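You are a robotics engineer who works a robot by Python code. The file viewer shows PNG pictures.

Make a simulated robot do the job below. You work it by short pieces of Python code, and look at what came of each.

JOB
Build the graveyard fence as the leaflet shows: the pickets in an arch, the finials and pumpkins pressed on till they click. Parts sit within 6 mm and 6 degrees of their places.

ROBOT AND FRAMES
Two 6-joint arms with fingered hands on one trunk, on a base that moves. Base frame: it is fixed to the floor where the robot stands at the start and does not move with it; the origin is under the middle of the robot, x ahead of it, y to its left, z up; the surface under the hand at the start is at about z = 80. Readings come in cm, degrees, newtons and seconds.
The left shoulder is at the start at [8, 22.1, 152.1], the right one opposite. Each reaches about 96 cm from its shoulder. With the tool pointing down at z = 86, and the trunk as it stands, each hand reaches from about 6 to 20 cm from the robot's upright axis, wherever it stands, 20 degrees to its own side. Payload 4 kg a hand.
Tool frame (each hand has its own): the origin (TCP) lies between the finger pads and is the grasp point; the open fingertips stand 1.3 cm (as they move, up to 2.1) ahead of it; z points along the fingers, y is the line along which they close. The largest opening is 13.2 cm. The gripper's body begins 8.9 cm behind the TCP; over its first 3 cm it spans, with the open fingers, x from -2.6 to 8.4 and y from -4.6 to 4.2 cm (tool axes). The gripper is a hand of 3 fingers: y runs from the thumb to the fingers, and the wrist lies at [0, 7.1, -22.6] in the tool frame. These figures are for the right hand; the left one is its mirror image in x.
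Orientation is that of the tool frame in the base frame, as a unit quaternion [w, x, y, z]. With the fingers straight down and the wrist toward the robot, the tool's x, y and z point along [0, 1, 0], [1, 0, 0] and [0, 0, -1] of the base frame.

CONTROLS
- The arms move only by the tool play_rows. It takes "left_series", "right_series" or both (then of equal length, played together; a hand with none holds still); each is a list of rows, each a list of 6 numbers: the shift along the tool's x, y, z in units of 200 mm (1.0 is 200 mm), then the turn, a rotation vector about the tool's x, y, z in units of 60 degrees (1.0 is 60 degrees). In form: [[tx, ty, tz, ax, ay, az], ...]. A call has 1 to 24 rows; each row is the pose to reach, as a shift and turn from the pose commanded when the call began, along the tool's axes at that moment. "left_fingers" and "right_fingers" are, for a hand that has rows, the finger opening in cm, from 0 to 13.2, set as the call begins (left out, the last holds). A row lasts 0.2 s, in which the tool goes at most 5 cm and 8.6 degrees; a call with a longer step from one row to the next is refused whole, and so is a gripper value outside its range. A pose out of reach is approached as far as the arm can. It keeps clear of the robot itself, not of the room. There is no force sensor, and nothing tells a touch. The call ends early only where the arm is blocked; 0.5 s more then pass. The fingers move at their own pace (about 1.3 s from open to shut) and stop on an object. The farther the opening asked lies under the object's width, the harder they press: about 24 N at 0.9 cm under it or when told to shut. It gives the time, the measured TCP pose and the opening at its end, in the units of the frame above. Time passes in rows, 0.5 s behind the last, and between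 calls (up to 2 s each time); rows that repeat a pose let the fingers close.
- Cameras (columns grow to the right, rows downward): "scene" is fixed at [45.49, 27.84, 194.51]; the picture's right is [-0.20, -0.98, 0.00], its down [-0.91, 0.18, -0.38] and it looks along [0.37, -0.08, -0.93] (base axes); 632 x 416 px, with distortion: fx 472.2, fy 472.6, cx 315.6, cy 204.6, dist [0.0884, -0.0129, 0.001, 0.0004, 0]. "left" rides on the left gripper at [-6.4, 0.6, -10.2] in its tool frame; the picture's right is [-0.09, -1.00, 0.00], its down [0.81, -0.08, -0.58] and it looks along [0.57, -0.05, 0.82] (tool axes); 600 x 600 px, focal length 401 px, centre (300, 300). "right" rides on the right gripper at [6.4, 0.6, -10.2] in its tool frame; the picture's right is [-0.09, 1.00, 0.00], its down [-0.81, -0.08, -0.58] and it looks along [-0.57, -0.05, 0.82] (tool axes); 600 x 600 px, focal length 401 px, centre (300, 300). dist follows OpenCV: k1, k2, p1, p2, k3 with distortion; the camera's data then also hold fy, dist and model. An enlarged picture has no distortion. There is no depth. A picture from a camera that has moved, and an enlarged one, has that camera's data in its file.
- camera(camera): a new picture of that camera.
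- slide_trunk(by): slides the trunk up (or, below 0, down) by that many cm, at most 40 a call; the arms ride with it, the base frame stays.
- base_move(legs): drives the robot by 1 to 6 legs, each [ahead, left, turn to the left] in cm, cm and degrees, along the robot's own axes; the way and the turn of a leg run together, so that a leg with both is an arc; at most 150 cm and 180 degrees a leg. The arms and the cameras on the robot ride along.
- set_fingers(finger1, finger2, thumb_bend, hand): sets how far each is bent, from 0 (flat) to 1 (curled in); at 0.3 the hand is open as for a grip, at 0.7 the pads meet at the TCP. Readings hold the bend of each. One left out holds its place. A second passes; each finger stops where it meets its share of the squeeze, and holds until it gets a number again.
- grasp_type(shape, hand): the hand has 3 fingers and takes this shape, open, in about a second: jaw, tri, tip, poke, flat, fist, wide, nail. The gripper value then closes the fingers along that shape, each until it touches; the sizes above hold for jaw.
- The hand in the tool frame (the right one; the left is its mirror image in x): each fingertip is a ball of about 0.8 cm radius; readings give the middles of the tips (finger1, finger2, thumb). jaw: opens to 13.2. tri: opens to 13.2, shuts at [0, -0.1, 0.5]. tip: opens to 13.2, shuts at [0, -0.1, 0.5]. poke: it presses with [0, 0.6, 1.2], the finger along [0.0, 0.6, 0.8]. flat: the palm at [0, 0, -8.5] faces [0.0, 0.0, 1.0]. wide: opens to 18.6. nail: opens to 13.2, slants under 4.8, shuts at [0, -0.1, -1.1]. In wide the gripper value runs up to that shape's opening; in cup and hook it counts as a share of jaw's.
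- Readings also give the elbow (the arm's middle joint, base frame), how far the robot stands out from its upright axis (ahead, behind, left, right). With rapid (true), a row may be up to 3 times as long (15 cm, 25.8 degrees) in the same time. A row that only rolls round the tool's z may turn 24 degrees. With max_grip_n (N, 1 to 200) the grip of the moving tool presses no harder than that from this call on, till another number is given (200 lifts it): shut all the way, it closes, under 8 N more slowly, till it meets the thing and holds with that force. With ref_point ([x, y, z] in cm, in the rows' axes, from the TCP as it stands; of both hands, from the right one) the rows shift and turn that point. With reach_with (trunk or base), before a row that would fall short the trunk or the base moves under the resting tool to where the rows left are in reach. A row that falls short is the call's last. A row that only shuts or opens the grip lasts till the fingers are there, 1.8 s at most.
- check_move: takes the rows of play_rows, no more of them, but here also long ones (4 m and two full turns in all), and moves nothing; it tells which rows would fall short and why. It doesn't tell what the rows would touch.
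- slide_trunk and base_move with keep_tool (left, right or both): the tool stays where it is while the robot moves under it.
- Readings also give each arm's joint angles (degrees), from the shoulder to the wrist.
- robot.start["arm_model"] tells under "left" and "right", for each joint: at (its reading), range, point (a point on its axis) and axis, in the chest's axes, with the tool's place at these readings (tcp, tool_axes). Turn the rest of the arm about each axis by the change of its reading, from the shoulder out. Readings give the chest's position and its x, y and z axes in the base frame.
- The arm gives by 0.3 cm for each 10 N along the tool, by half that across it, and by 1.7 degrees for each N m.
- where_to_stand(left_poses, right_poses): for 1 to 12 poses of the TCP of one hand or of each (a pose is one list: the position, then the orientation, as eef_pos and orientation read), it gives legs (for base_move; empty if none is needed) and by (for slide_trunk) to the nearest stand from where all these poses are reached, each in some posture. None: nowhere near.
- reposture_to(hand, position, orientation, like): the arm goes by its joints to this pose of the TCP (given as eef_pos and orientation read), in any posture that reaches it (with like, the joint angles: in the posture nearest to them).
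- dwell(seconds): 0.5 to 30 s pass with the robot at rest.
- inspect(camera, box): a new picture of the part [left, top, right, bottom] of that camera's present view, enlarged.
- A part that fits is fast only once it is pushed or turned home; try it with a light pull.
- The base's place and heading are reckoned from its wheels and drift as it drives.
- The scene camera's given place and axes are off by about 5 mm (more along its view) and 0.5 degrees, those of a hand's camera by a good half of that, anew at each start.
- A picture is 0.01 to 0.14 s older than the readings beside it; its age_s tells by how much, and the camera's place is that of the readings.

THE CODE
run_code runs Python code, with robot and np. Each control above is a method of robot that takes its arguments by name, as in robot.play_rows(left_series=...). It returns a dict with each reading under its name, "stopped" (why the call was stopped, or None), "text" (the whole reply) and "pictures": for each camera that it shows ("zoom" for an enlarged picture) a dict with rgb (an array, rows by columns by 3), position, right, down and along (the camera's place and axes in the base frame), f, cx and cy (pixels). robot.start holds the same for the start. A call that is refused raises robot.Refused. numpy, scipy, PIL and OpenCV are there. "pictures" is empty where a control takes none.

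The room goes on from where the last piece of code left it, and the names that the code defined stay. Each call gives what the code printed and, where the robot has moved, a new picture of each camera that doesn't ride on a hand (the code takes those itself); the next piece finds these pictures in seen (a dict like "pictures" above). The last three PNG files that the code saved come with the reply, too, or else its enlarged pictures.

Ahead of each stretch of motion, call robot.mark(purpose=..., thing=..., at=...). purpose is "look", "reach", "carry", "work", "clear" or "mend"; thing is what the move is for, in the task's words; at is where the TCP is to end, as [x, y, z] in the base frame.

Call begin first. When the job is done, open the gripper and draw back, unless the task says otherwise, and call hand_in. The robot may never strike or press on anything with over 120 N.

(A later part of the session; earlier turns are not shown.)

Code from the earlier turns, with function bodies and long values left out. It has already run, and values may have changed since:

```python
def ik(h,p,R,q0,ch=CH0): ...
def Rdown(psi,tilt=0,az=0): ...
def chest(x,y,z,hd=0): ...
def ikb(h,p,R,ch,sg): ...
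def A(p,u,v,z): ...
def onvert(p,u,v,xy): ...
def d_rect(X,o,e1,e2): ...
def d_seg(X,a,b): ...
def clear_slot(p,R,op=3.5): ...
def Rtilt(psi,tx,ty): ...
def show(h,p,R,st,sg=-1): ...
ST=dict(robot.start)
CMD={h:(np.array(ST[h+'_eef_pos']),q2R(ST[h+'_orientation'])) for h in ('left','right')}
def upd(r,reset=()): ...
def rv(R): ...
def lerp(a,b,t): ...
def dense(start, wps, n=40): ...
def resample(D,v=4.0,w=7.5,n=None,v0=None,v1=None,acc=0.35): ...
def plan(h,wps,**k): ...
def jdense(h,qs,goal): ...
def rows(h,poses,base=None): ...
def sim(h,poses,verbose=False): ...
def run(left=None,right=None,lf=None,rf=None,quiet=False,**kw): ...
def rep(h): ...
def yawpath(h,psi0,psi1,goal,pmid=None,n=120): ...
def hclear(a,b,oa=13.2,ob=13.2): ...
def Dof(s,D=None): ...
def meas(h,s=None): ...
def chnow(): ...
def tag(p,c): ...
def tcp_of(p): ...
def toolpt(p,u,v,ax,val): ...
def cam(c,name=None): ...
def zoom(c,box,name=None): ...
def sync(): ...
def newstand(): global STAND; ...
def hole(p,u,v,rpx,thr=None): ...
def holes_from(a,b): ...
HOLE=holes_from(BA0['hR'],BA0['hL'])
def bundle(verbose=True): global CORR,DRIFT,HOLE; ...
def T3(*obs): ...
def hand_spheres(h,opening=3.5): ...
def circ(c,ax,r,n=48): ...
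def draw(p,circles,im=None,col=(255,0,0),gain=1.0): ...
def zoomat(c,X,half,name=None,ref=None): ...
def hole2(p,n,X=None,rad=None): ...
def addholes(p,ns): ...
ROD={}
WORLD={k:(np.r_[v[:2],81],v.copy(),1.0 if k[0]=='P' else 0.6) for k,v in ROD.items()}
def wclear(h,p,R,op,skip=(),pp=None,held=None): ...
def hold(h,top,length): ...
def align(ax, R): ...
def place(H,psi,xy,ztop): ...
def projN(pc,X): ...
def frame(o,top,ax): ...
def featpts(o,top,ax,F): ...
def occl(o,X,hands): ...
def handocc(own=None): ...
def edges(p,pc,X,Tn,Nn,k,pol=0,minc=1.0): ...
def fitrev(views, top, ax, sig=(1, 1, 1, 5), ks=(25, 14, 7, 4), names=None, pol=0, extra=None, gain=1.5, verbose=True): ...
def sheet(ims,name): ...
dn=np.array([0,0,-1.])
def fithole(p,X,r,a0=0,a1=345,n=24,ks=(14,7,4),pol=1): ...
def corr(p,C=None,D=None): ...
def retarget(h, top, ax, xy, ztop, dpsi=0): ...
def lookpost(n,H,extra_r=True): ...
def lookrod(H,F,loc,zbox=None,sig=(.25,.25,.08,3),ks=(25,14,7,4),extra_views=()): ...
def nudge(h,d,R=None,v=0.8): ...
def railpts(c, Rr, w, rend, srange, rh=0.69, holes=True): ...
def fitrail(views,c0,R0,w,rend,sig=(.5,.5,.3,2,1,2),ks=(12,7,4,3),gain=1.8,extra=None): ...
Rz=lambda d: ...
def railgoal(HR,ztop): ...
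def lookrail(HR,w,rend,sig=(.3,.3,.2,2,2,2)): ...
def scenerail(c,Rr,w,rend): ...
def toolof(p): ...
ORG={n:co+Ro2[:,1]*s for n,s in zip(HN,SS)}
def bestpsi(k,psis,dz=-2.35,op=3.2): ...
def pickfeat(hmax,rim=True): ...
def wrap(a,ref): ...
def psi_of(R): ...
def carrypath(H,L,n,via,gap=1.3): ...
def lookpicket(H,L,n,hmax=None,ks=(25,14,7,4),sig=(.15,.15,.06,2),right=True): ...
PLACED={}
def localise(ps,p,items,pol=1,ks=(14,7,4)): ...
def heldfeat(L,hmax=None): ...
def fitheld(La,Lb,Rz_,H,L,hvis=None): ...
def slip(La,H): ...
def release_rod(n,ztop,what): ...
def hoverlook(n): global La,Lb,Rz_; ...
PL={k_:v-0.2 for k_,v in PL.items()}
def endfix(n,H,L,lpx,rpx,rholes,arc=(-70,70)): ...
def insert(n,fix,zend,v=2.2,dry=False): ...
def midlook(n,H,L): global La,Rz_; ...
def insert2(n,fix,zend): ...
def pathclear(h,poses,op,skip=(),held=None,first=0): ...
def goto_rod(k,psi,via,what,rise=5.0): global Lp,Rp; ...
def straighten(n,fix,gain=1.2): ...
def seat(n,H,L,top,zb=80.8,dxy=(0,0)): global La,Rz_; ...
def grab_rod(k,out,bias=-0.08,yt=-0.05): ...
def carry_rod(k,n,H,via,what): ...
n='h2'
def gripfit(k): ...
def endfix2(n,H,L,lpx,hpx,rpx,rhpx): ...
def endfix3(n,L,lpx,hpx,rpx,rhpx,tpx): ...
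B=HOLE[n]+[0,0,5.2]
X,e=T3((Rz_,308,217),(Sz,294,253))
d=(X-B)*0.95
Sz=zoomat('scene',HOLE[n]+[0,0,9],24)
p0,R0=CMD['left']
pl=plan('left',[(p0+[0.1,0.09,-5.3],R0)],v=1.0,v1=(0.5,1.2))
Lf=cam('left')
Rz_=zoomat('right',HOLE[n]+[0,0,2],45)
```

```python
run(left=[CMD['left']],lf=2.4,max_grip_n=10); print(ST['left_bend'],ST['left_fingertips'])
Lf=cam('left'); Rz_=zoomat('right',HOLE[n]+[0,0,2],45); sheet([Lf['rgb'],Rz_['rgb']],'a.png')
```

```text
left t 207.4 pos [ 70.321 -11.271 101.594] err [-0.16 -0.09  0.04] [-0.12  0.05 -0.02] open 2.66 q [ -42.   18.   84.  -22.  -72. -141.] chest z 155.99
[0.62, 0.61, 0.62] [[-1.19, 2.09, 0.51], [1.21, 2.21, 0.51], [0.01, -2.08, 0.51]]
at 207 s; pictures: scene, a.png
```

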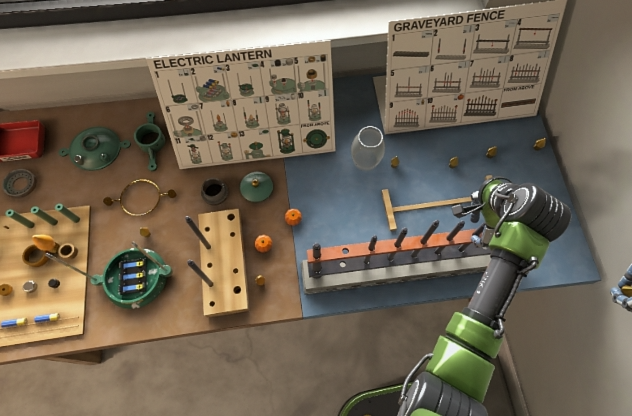

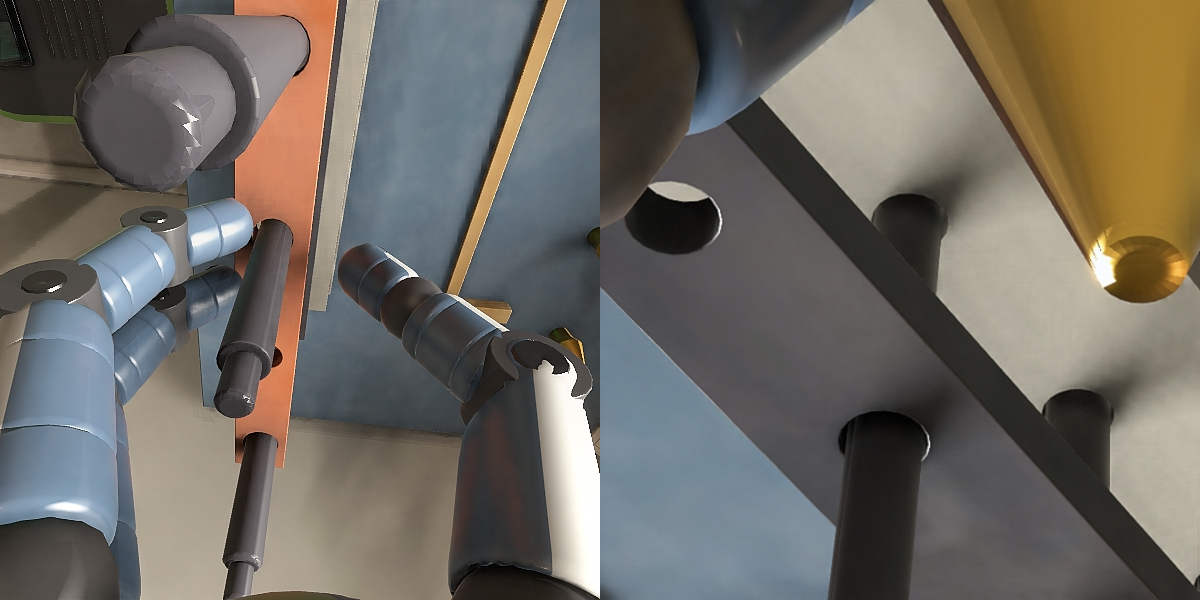

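```python
sync(); PLACED['h2']=107.15; WORLD['pkh2']=(np.r_[HOLE['h2'][:2],84],np.r_[HOLE['h2'][:2],106.7],0.6)
robot.mark(purpose='clear',thing='third-tallest picket',at=[69.8,-11.2,110])
k='L4'; p0,R0=CMD['left']; Rp=Rdown(-135); pre=ROD[k]+[0,0,2.3]-0.1*Rp[:,1]; ps0=psi_of(R0); ps1=wrap(-135,ps0)
pl=plan('left',[(p0+[-0.6,0,2],R0,1),(p0+[-0.6,0,8.3],R0,1.3),((79,-4,112),Rdown(ps0+(ps1-ps0)*.2),5),((83,30,109),Rdown(ps0+(ps1-ps0)*.8),8),(pre,Rp)],v=4.2,v0=(1.5,4),v1=(1.2,1.5))
e,cl=pathclear('left',pl,3.2,first=6)
if e<0.1 and cl>0.4:
    run(left=pl[:7],lf=3.2,quiet=True) if False else None
    robot.mark(purpose='reach',thing='shortest picket',at=[float(x) for x in ROD[k]-[0,0,2.35]])
    run(left=pl,lf=3.2); Lp=zoom('left',[170,40,450,320])
    top,ax,ims=fitrev([(Lp,pickfeat(ROD[k][2]-83.93))],ROD[k],dn,sig=(.4,.4,.03,.3),ks=(20,12,7,4)); T,R=toolof(Lp); print('top',top,ax,'in tool',R.T@(top-T)); out=(top,ax,T,R)
    Sf=zoom('scene',[345,195,545,290]); sheet([ims[0],Sf['rgb']],'a.png')
```

```text
left 23 rows; maxerr 0.0 min [ -41.   18.   76.  -22.  -84. -155.] max [  21.   28.   96.  -16.  -67. -142.] maxstep 4.0
  clearance 1.57 ('L4', 20) start 0.35
left t 213.2 pos [ 83.532  46.731 106.954] err [ 0.22 -0.19  0.13] [-0.24 -0.27 -0.27] open 3.22 q [  21.   27.   78.  -16.  -68. -156.] chest z 156.01
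fit [(91, 0.51)] shift [ 0.16 -0.18  0.02 -0.35 -0.38]
top [ 83.401  46.671 104.537] [-0.006  0.007 -1.   ] in tool [-0.083  0.236  2.547]
at 213 s; pictures: scene, a.png
```

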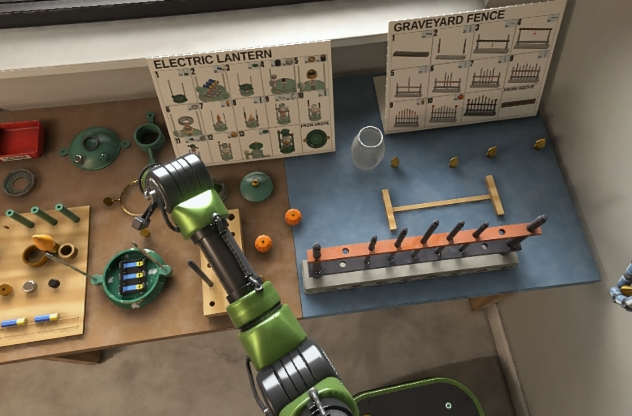

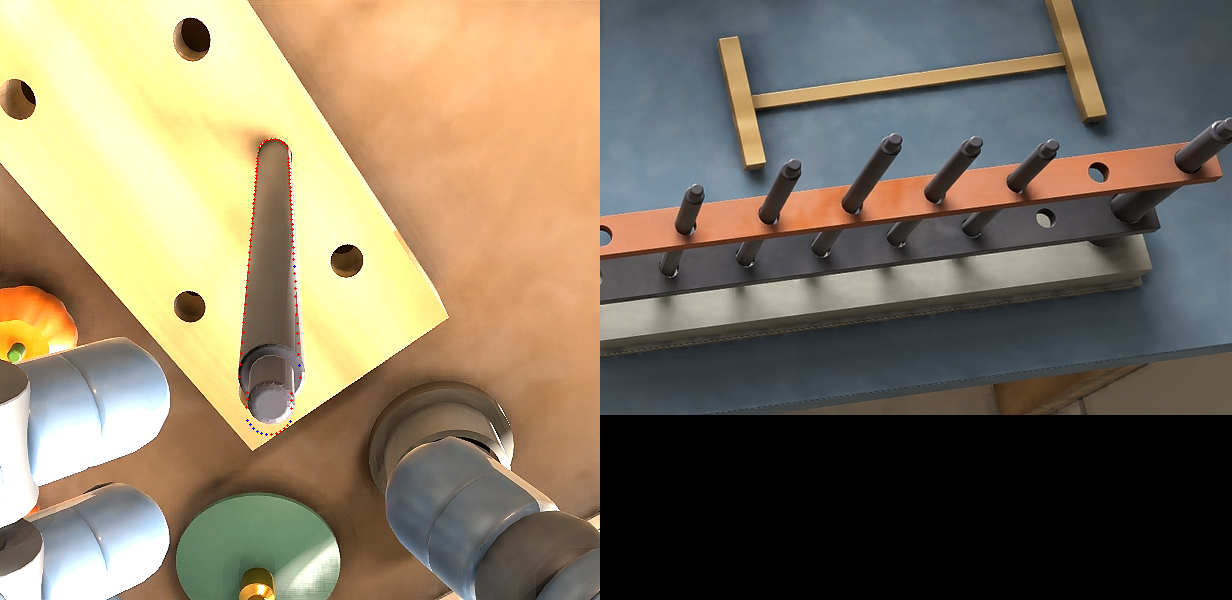

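```python
top=A(Lp,271,403.5,104.48); top,ax,ims=fitrev([(Lp,pickfeat(ROD[k][2]-83.93))],top,dn,sig=(.2,.2,.03,.3),ks=(6,4,3)); T,R=toolof(Lp); print(top,R.T@(top-T)); out=(top,ax,T,R)
def grab_rod(k,out,bias=-0.08,yt=0.15,F=3.5):
    top,ax,T,R=out; hm=ROD[k][2]-83.93
    d=top+ax*2.35-yt*R[:,1]+bias*R[:,0]-T; p0,R0=CMD['left']
    run(left=plan('left',[(p0+[d[0],d[1],-1.5],R0,1),(p0+d,R0)],v=1.8),quiet=True)
    Lg0=zoom('left',[170,60,450,440]); t2,a2,ims=fitrev([(Lg0,pickfeat(hm))],top,ax,sig=(.3,.3,.05,.3),ks=(14,7,4)); T,R=toolof(Lg0); it=R.T@(t2-T); print('in tool',it)
    if abs(it[0])>0.2: run(left=nudge('left',R[:,0]*it[0]),quiet=True); print('nudged')
    run(left=[CMD['left']],lf=0,max_grip_n=F,quiet=True); print(ST['left_fingertips'],ST['left_opening'])
    sheet([ims[0],zoom('left',[170,60,450,440])['rgb']],'c.png')
    return gripfit(k)
H=grab_rod(k,out)
```

```text
fit [(96, 0.18)] shift [-0.05 -0.    0.    0.18  0.07]
[ 83.21   46.837 104.48 ] [-0.335  0.256  2.603]
fit [(100, 0.31)] shift [ 0.   -0.04  0.01  0.04 -0.04]
in tool [ 0.049  0.099 -2.449]
[[-1.13, 0.55, 0.5], [1.21, 0.86, 0.52], [-0.01, -1.27, 0.36]] 0.31
(np.int64(81), {'top': array([-0.06 ,  0.315, -2.58 ]), 'ax': array([ 0.005, -0.01 ,  1.   ])})
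at 216 s; pictures: scene, c.png
```

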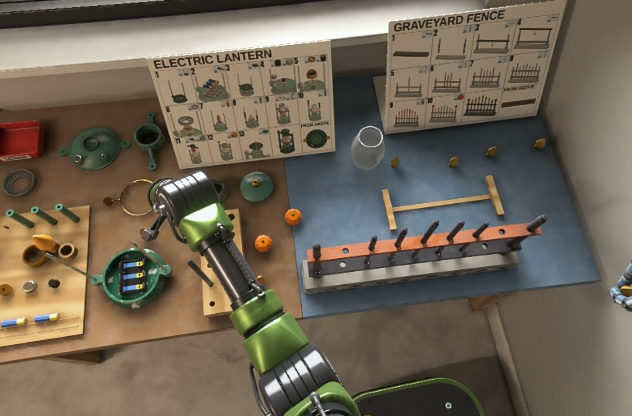

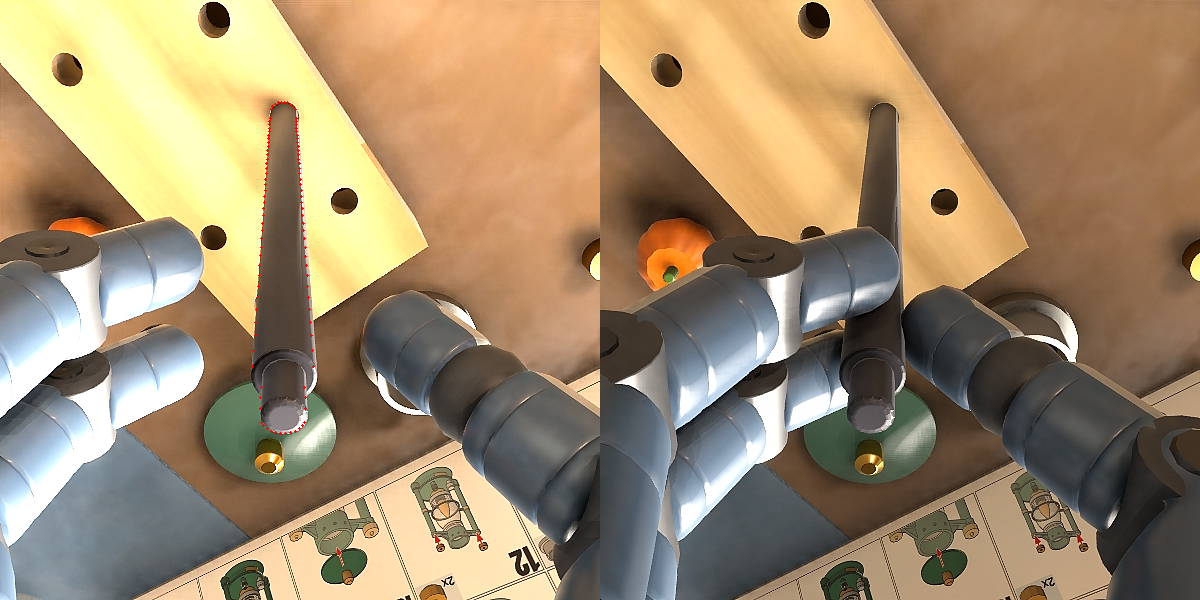

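```python
n='h7'
def carry_rod(k,n,H,via,what):
    L=PL[k]; WORLD.pop(k,None)
    robot.mark(purpose='carry',thing=what,at=[float(HOLE[n][0]),float(HOLE[n][1]),float(ROD[k][2]+.2-2.35)])
    run(left=nudge('left',[0,0,2.6],v=1.5),quiet=True); s=slip(zoom('left',[150,0,470,440]),H); print('slip',s)
    if abs(s[2])>0.3: print('SLIPS'); return H
    p0,R0=CMD['left']; sw=-np.interp(H['top'][1],[0.16,0.37,0.55,0.63],[0.02,0.03,0.06,0.08])
    Hs=dict(top=H['top']+[0,0.1,0],ax=np.array([0,sw,1])/np.hypot(sw,1))
    pl=plan('left',[(p0+[0,0,3],R0,1.2)]+carrypath(Hs,L,n,via,gap=1.0),v=3.4,v0=(1.5,1),v1=(1.0,1),acc=0.22)
    e,cl=pathclear('left',pl,0.3,held=(Hs['top'],Hs['top']+Hs['ax']*(L-.55),.55))
    if not(e<0.1 and cl>0.6): print('NOT PLAYED'); return Hs
    run(left=pl); print(ST['left_fingertips']); hoverlook(n); return Hs
H=carry_rod(k,n,H,[(82,32,94,.35,6),(77.5,20,101.0,.9,4)],'shortest picket to the left outer hole')
```

```text
slip [-0.02  0.03  0.07]
left 17 rows; maxerr 0.0 min [ -11.   16.   75.  -17. -104. -163.] max [  22.   27.  124.  -15.  -65. -155.] maxstep 5.0
  clearance 0.99 ('orange', 16) start 
left t 222.1 pos [ 71.702  16.516 122.094] err [0.09 0.02 0.1 ] [ 0.09 -0.25 -0.21] open 0.09 q [ -11.   16.  125.  -17. -104. -163.] chest z 155.99
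[[-1.17, 0.48, 0.51], [1.21, 0.82, 0.6], [-0.09, -1.15, 0.36]]
at 222 s; pictures: scene, a.png
```

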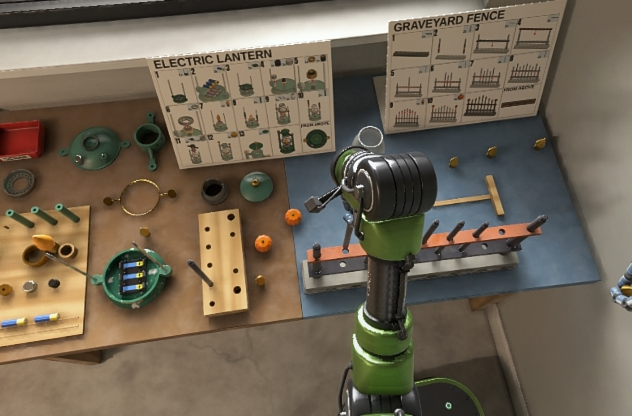

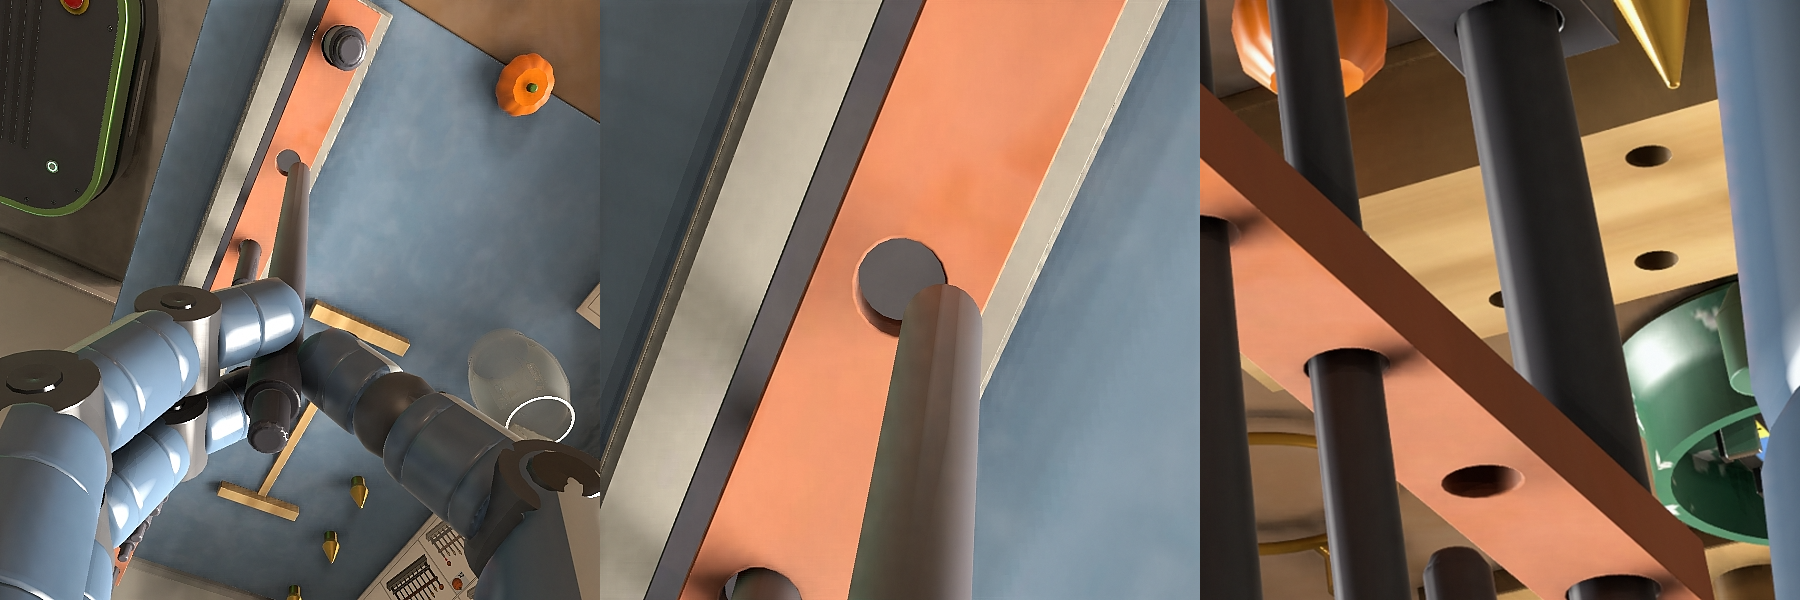

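```python
fix=endfix2(n,H,PL[k],(343,326),(300,286),(256,556),(283,481))
H=straighten(n,fix,gain=1.35)
```

```text
left shift [0.03 0.01 0.  ]
end [ 0.72 -0.09  1.02] [0.02, 0.02] top [ 0.06  0.   24.96] len 23.95 slip [-0.03  0.03  0.03]
shift [-0.13  0.   -0.57] turn [ 0.3   2.13 -0.  ]
left t 223.3 pos [ 71.563  16.426 121.434] err [ 0.08 -0.08  0.01] [ 0.19 -0.11 -0.22] open 0.09 q [ -11.   16.  123.  -17. -105. -163.] chest z 155.99
[[-1.17, 0.48, 0.51], [1.21, 0.82, 0.6], [-0.09, -1.15, 0.36]]
at 223 s; pictures: scene, a.png
```

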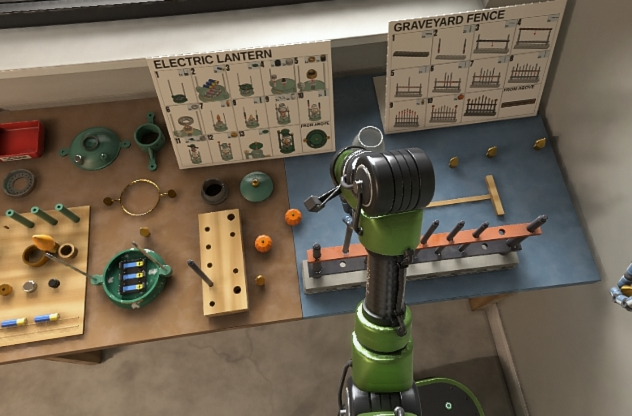

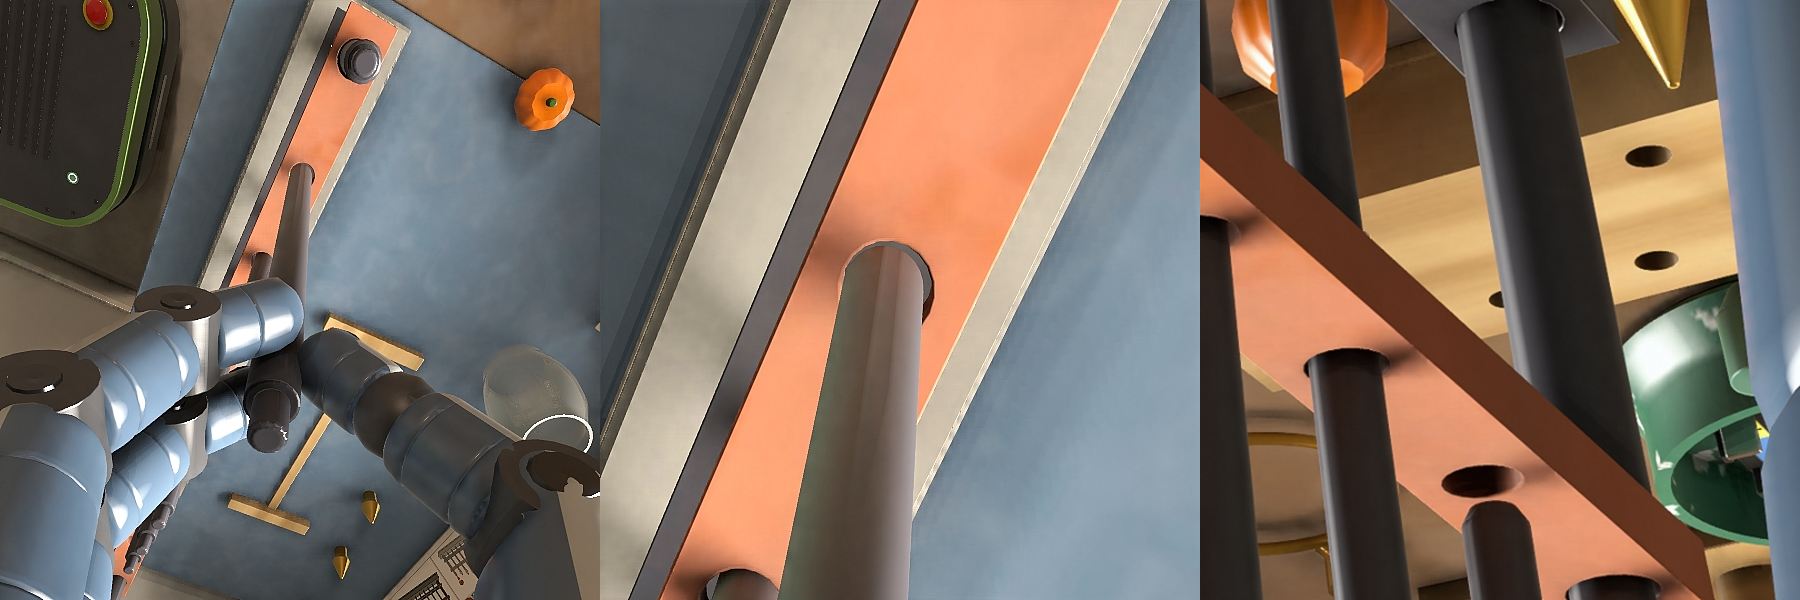

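```python
fix=endfix2(n,H,PL[k],(283,287),(286,290),(296,510),(283,481))
if np.linalg.norm((fix[1]-ORG[n])[:2])<0.3:
    H=insert2(n,fix,96.5); top,s=midlook(n,H,PL[k])
```

```text
left shift [0.2  0.13 0.  ]
end [-0.09  0.11  0.43] [0.02, 0.02] top [ 0.03  0.07 24.36] len 23.92 slip [-0.03  0.03 -0.01]
left t 224.9 pos [ 71.523  16.425 117.804] err [ 0.07 -0.01  0.1 ] [ 0.26 -0.01 -0.23] open 0.09 q [ -11.   12.  121.  -17. -100. -161.] chest z 155.99
[[-1.17, 0.48, 0.51], [1.21, 0.82, 0.6], [-0.09, -1.15, 0.36]]
slip [-0.03  0.01 -0.02] top [-0.15  0.06 20.6 ] bottom z 96.58
at 225 s; pictures: scene, a.png
```

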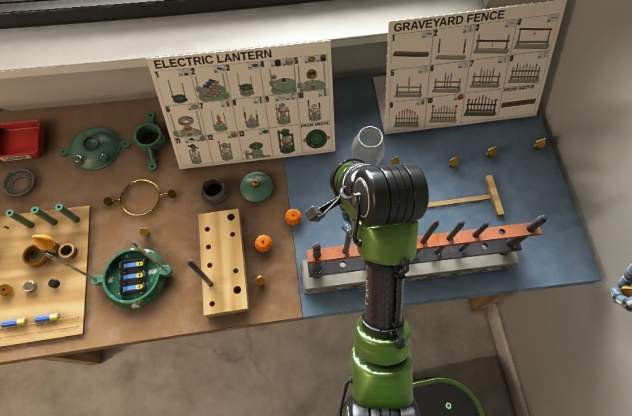

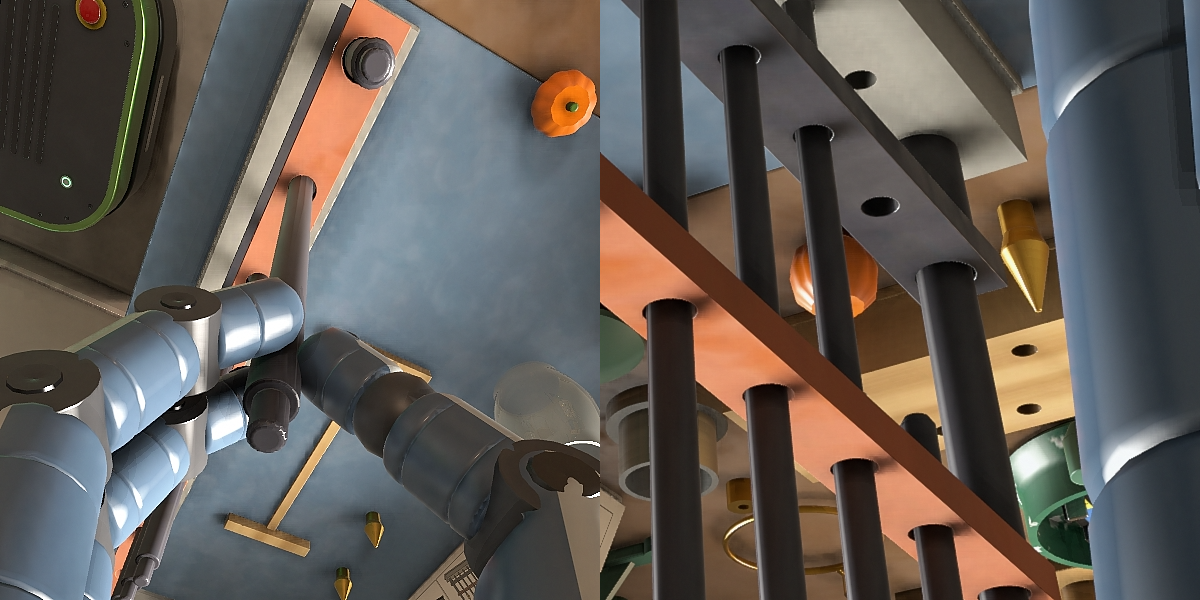

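```python
p0,R0=CMD['left']
run(left=plan('left',[(p0+[0.05,-0.05,-6.7],R0)],v=1.6))
def blacklook(n):
    global Rz_,Sz
    Rz_=zoomat('right',HOLE[n]+[0,0,6],45); Sz=zoomat('scene',HOLE[n]+[0,0,9],24); sheet([Rz_['rgb'],Sz['rgb']],'a.png')
blacklook(n)
```

```text
left t 226.4 pos [ 71.583  16.256 111.084] err [ 0.08 -0.13  0.08] [ 0.13 -0.2  -0.22] open 0.09 q [ -11.    7.  115.  -17.  -89. -158.] chest z 155.99
at 226 s; pictures: scene, a.png
```

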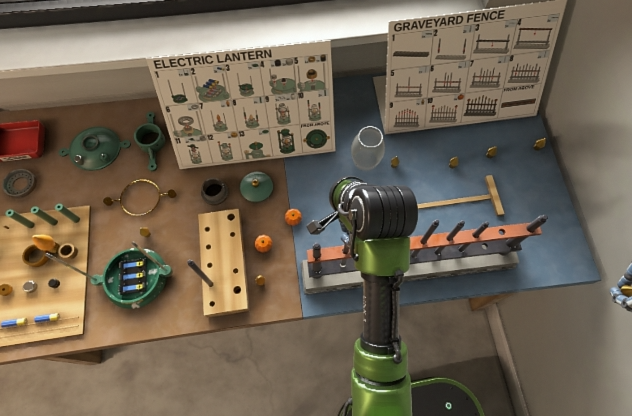

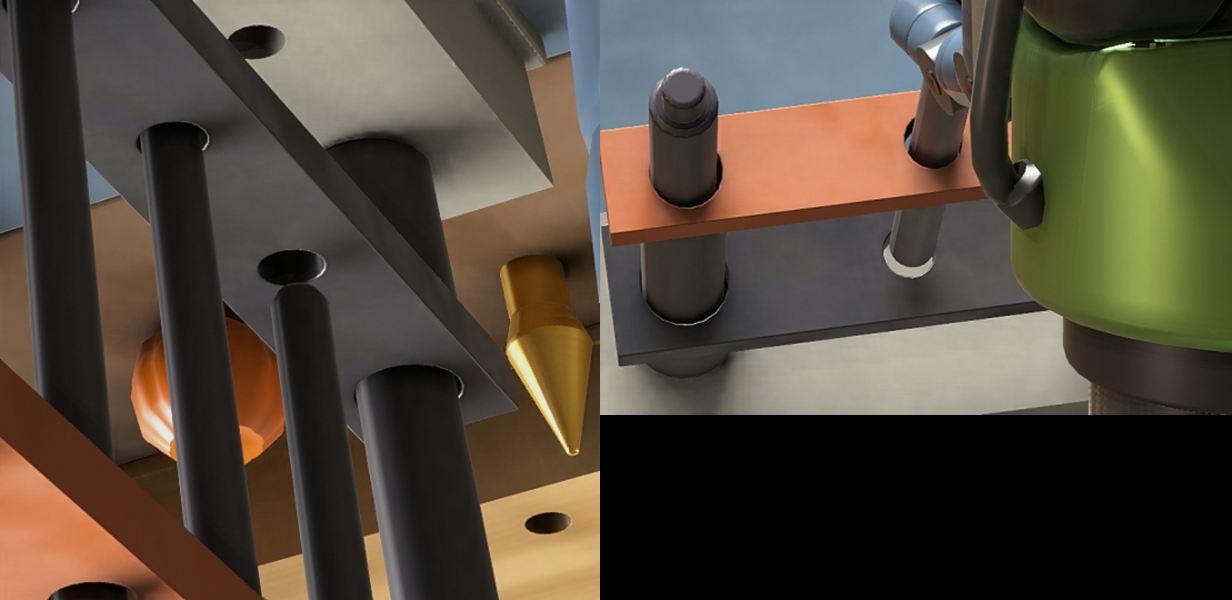

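```python
B=HOLE[n]+[0,0,5.2]; Rz_['shift']=B-A(Rz_,292,267,B[2]); Sz['shift']=B-A(Sz,308,252,B[2])
X,e=T3((Rz_,299,292),(Sz,312,245)); print(X-B,e)
if np.linalg.norm((X-B)[:2])<0.2:
    t,s=seat(n,H,PL[k],top-[0,0,6.7],zb=80.85)
```

```text
[-0.038 -0.064  0.594] [0.06, 0.06]
left t 228.7 pos [ 71.703  16.326 102.194] err [ 0.2  -0.06  0.22] [ 0.13 -0.2  -0.22] open 0.08 q [ -11.    3.  104.  -17.  -74. -154.] chest z 156.0
slip [-0.02  0.   -0.04] top [ 71.34  16.42 104.81] [[-1.17, 0.48, 0.51], [1.18, 0.82, 0.43], [-0.09, -1.15, 0.36]]
at 229 s; pictures: scene, b.png
```

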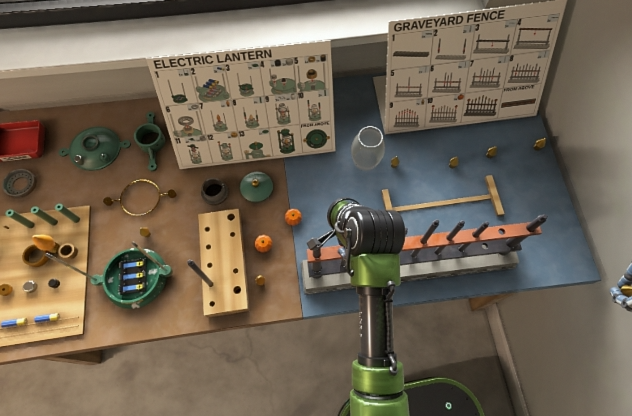

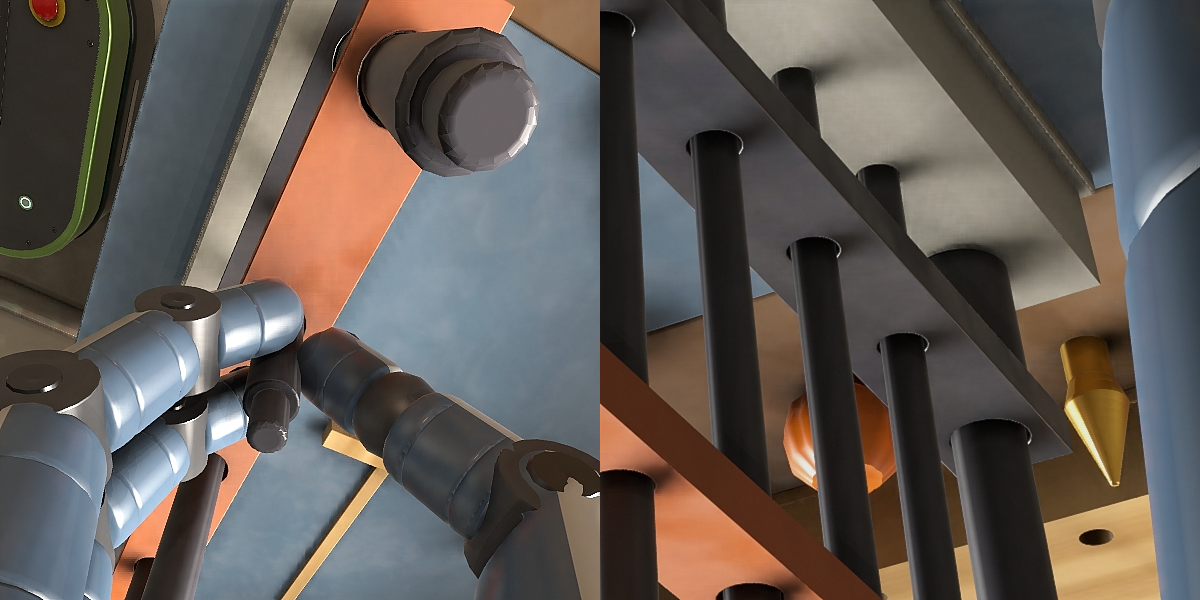

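```python
release_rod('h7',104.65,'shortest picket')
k='L2'; out=goto_rod(k,-132,[(73,23,109.5,.25,4),(74,38,108.5,.8,5)],'last picket',rise=6.3)
```

```text
left 14 rows; maxerr 0.0 min [ -11.    3.   95.  -17.  -83. -158.] max [  26.   15.  112.  -15.  -73. -154.] maxstep 5.0
  clearance 1.55 ('postL', 5) start 0.87
left t 234.2 pos [ 74.229  47.418 106.714] err [-0.06 -0.14 -0.  ] [ 0.19  0.17 -0.08] open 3.31 q [  26.   15.   96.  -15.  -74. -158.] chest z 156.11
fit [(98, 0.22)] shift [-0.08 -0.17  0.    0.18  0.02]
top [ 74.042  47.196 104.423] [ 0.003 -0.    -1.   ] in tool [-0.068  0.416  2.392]
at 234 s; pictures: scene, a.png
```

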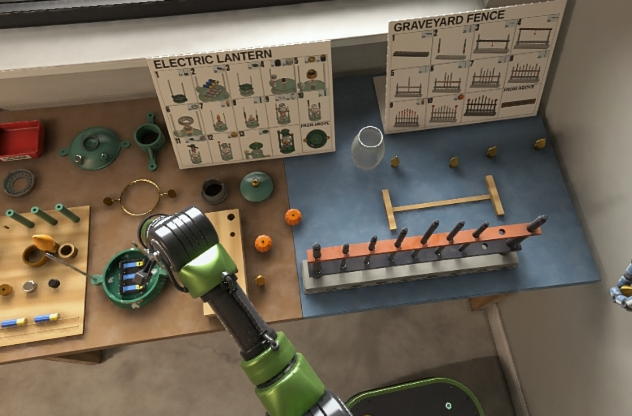

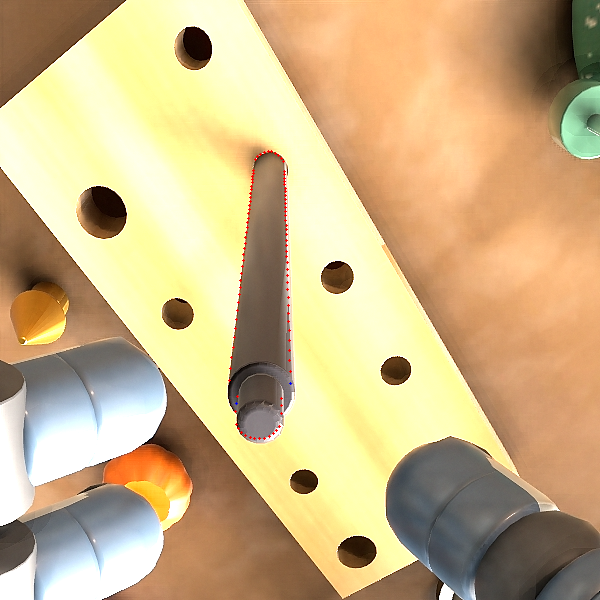

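```python
top=A(Lp,260,424,104.45); T,R=toolof(Lp); out=(top,dn,T,R); print(R.T@(top-T))
H=grab_rod(k,out,bias=-0.05); n='h1'
if abs(H['top'][0])<0.3 and -0.1<H['top'][1]<0.7:
    H=carry_rod(k,n,H,[(78,32,93,.2,6),(78,8,100,.6,8),(74.5,-11.5,100.9,.93,4)],'last picket to the right outer hole')
```

```text
[-0.031  0.374  2.364]
fit [(100, 0.44)] shift [ 0.    0.01  0.04 -0.04 -0.13]
in tool [ 0.042  0.104 -2.264]
[[-1.18, 0.48, 0.55], [1.23, 1.09, 0.49], [0.01, -0.97, 0.33]] 0.14
(np.int64(72), {'top': array([ 0.186,  0.523, -2.215]), 'ax': array([-0.011, -0.02 ,  1.   ])})
slip [-0.04  0.04 -0.  ]
left 26 rows; maxerr 0.0 min [ -46.   14.   93.  -24. -100. -158.] max [  26.   34.  107.  -15.  -71. -148.] maxstep 4.0
  clearance 1.0 ('orange', 25) start 
left t 246.1 pos [ 69.375 -16.335 122.454] err [-0.1  -0.04  0.12] [-0.04 -0.01  0.05] open 0.2 q [ -46.   33.   97.  -24. -100. -148.] chest z 156.03
[[-1.18, 0.48, 0.55], [1.2, 0.99, 0.44], [0.01, -0.97, 0.33]]
at 246 s; pictures: scene, c.png, a.png
```

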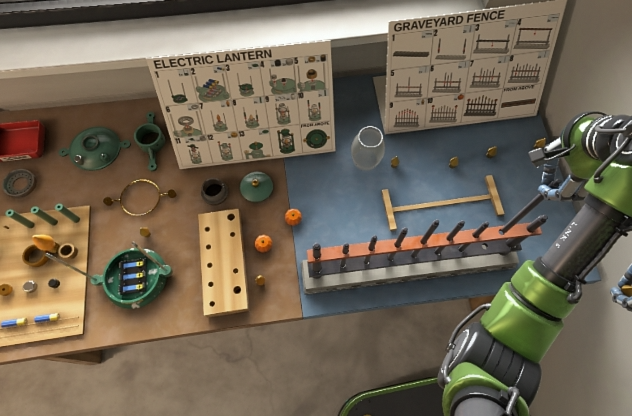

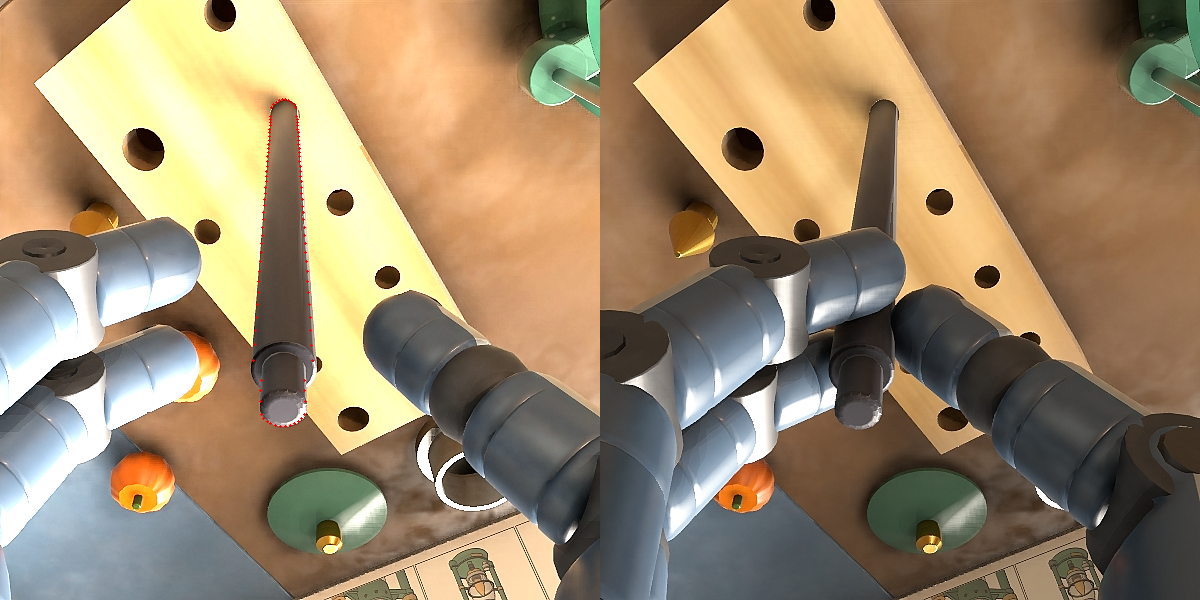

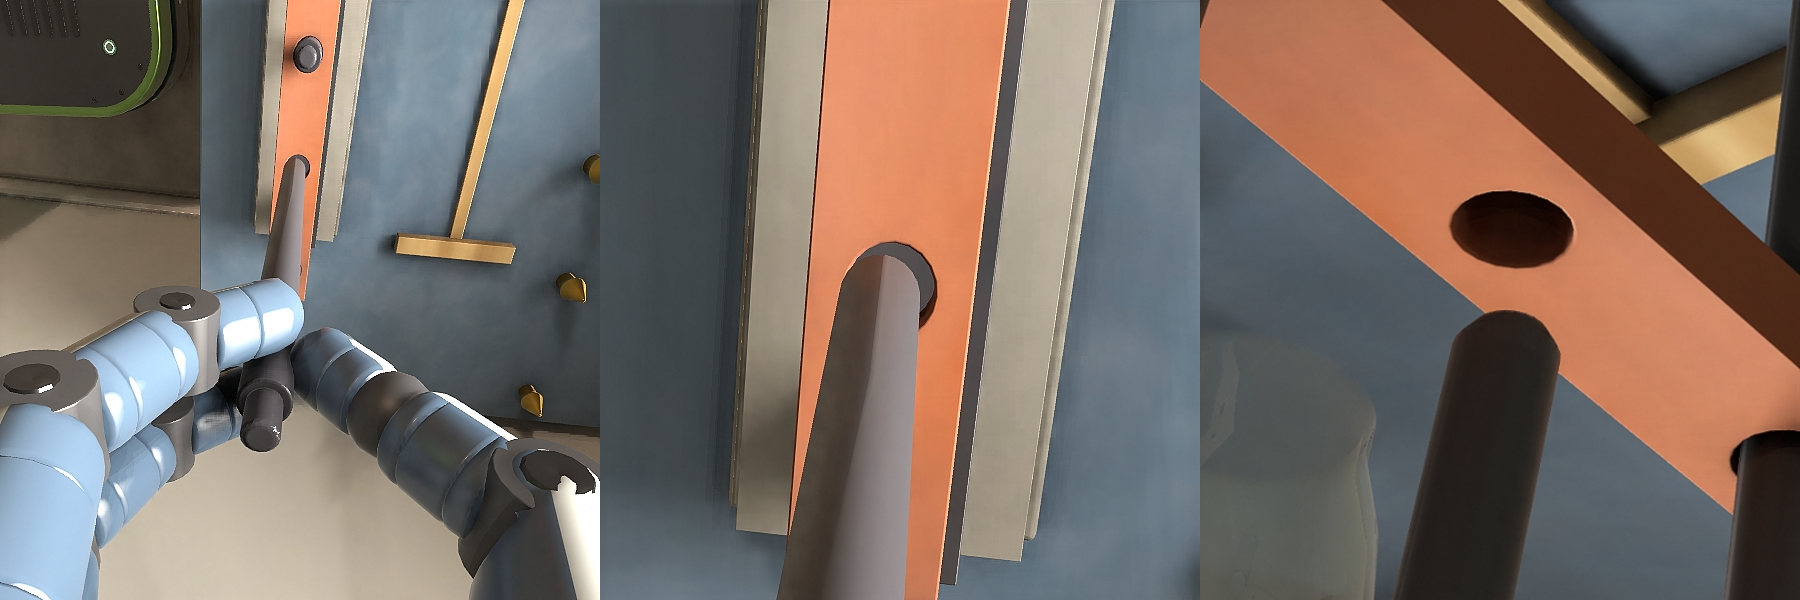

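```python
import inspect as _insp
fix=endfix2(n,H,PL[k],(281,295),(290,290),(305,331),(312,229))
print(fix)
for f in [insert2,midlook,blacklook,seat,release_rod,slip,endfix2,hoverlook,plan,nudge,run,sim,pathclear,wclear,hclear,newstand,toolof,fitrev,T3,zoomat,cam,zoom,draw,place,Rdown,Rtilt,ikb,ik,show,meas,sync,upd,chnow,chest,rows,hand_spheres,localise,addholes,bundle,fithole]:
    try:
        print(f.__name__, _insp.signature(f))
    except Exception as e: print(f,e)
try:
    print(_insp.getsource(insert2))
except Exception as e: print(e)
```

```text
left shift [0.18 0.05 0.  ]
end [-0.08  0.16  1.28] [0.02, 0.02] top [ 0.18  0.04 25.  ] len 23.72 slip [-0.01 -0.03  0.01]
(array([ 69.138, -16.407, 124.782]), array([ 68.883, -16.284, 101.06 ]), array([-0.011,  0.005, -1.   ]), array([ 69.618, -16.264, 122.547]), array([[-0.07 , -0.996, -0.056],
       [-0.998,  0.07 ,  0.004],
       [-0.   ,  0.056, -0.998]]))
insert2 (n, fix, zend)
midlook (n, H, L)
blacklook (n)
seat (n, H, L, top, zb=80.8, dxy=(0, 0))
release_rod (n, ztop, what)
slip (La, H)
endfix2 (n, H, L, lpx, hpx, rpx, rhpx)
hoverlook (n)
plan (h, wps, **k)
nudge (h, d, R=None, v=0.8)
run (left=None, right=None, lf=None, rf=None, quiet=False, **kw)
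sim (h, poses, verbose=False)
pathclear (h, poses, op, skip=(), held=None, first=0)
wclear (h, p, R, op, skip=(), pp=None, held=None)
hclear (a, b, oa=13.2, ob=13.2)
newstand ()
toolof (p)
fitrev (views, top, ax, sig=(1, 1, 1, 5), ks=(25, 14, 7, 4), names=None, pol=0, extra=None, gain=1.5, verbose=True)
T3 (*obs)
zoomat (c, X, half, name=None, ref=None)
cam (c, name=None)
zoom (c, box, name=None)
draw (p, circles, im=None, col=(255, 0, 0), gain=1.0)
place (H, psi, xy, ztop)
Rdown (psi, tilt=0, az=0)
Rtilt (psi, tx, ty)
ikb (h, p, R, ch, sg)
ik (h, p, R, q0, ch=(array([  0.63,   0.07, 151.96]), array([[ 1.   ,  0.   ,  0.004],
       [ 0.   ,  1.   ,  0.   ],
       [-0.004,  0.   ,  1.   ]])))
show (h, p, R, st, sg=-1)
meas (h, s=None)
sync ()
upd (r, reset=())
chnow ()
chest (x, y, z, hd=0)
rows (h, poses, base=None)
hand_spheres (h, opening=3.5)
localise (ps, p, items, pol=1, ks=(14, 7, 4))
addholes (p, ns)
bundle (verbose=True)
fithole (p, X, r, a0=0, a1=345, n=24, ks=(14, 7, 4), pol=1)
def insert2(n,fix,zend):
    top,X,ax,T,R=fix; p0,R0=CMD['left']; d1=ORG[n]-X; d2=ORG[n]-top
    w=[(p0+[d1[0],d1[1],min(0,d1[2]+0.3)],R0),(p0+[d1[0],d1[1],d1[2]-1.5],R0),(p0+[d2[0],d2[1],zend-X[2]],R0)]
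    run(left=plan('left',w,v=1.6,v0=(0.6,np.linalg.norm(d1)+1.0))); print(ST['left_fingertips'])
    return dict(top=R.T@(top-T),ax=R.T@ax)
at 246 s; pictures: none, as the robot has not moved
```

```python
robot.mark(purpose='carry',thing='last short picket',at=[69.4,-16.3,106.0])
H=insert2(n,fix,96.5); top,s=midlook(n,H,PL[k])
```

```text
left t 248.0 pos [ 69.275 -16.385 117.724] err [-0.02 -0.05 -0.05] [-0.04 -0.01  0.05] open 0.2 q [ -46.   29.   95.  -24.  -94. -146.] chest z 156.03
[[-1.18, 0.48, 0.55], [1.2, 0.99, 0.44], [0.01, -0.97, 0.33]]
slip [-0.01  0.02  0.01] top [-0.12  0.13 20.34] bottom z 96.32
at 248 s; pictures: scene, a.png
```

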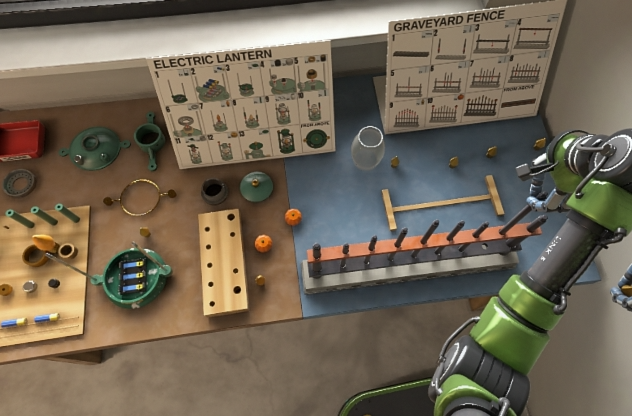

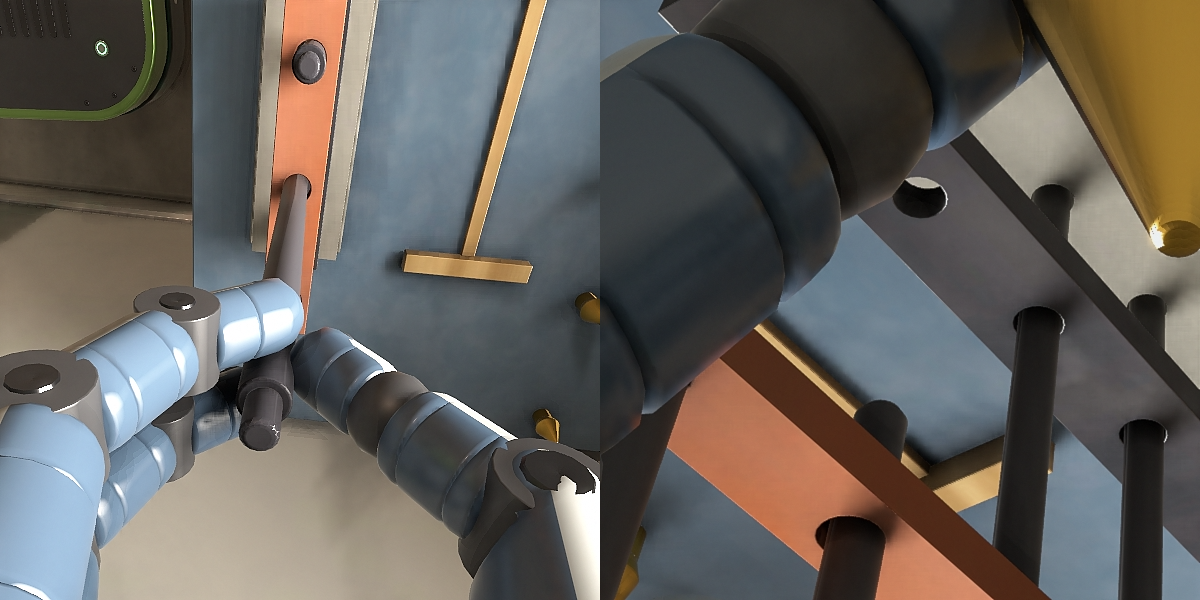

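```python
p0,R0=CMD['left']
run(left=plan('left',[(p0+[0.05,-0.08,-6.5],R0)],v=1.6,v1=(0.9,2)))
blacklook(n)
```

```text
left t 249.8 pos [ 69.366 -16.535 111.344] err [ 0.02 -0.12  0.07] [-0.04 -0.01  0.05] open 0.2 q [ -46.   25.   89.  -24.  -86. -142.] chest z 156.03
at 250 s; pictures: scene, a.png
```

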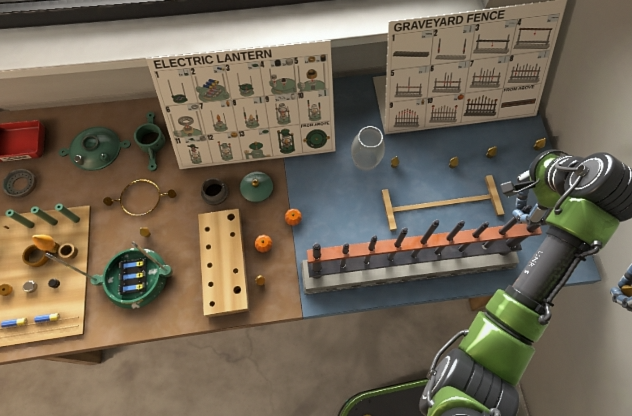

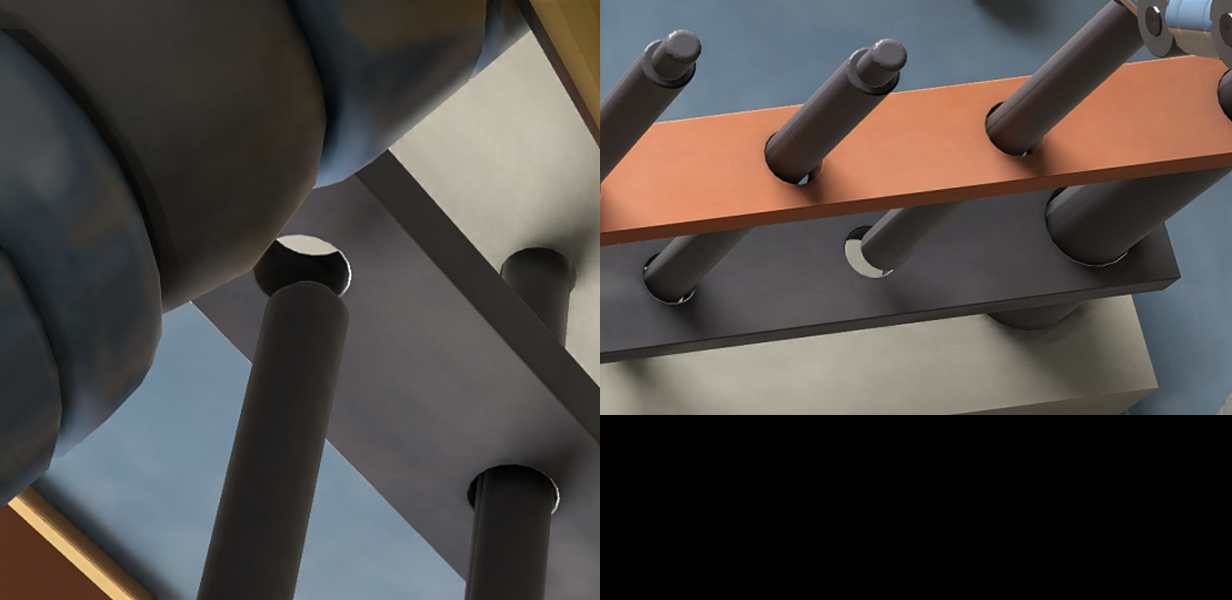

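```python
B=np.r_[(HOLE[n][:2]*0.667+ORG[n][:2]*0.333),89.3]
for p in (Rz_,Sz): p.pop('shift',None)
Rz_['shift']=B-A(Rz_,303,266,89.3); Sz['shift']=B-A(Sz,273,251,89.3)
X,e=T3((Rz_,307,305),(Sz,284,247)); print((X-B).round(2),e, Rz_['shift'],Sz['shift'])
print((A(Rz_,307,305,89.95)-B).round(2),(A(Sz,284,247,89.95)-B).round(2))
```

```text
[-0.17  0.07  0.9 ] [0.01, 0.01] [-0.015  0.052  0.   ] [0.02  0.109 0.   ]
[0.   0.22 0.65] [-0.1  -0.05  0.65]
at 250 s; pictures: none, as the robot has not moved
```

```python
t,s=seat(n,H,PL[k],top-[0,0,6.5],zb=80.85,dxy=(0.12,-0.05))
```

```text
left t 252.3 pos [ 69.536 -16.574 102.954] err [ 0.07 -0.11  0.65] [-0.1   0.39  0.05] open 0.14 q [ -46.   23.   78.  -25.  -74. -136.] chest z 156.03
slip [-0.   -0.08 -0.13] top [ 69.17 -16.73 105.25] [[-1.15, 0.29, 0.43], [1.15, 0.88, 0.38], [0.05, -0.74, 0.29]]
at 252 s; pictures: scene, b.png
```

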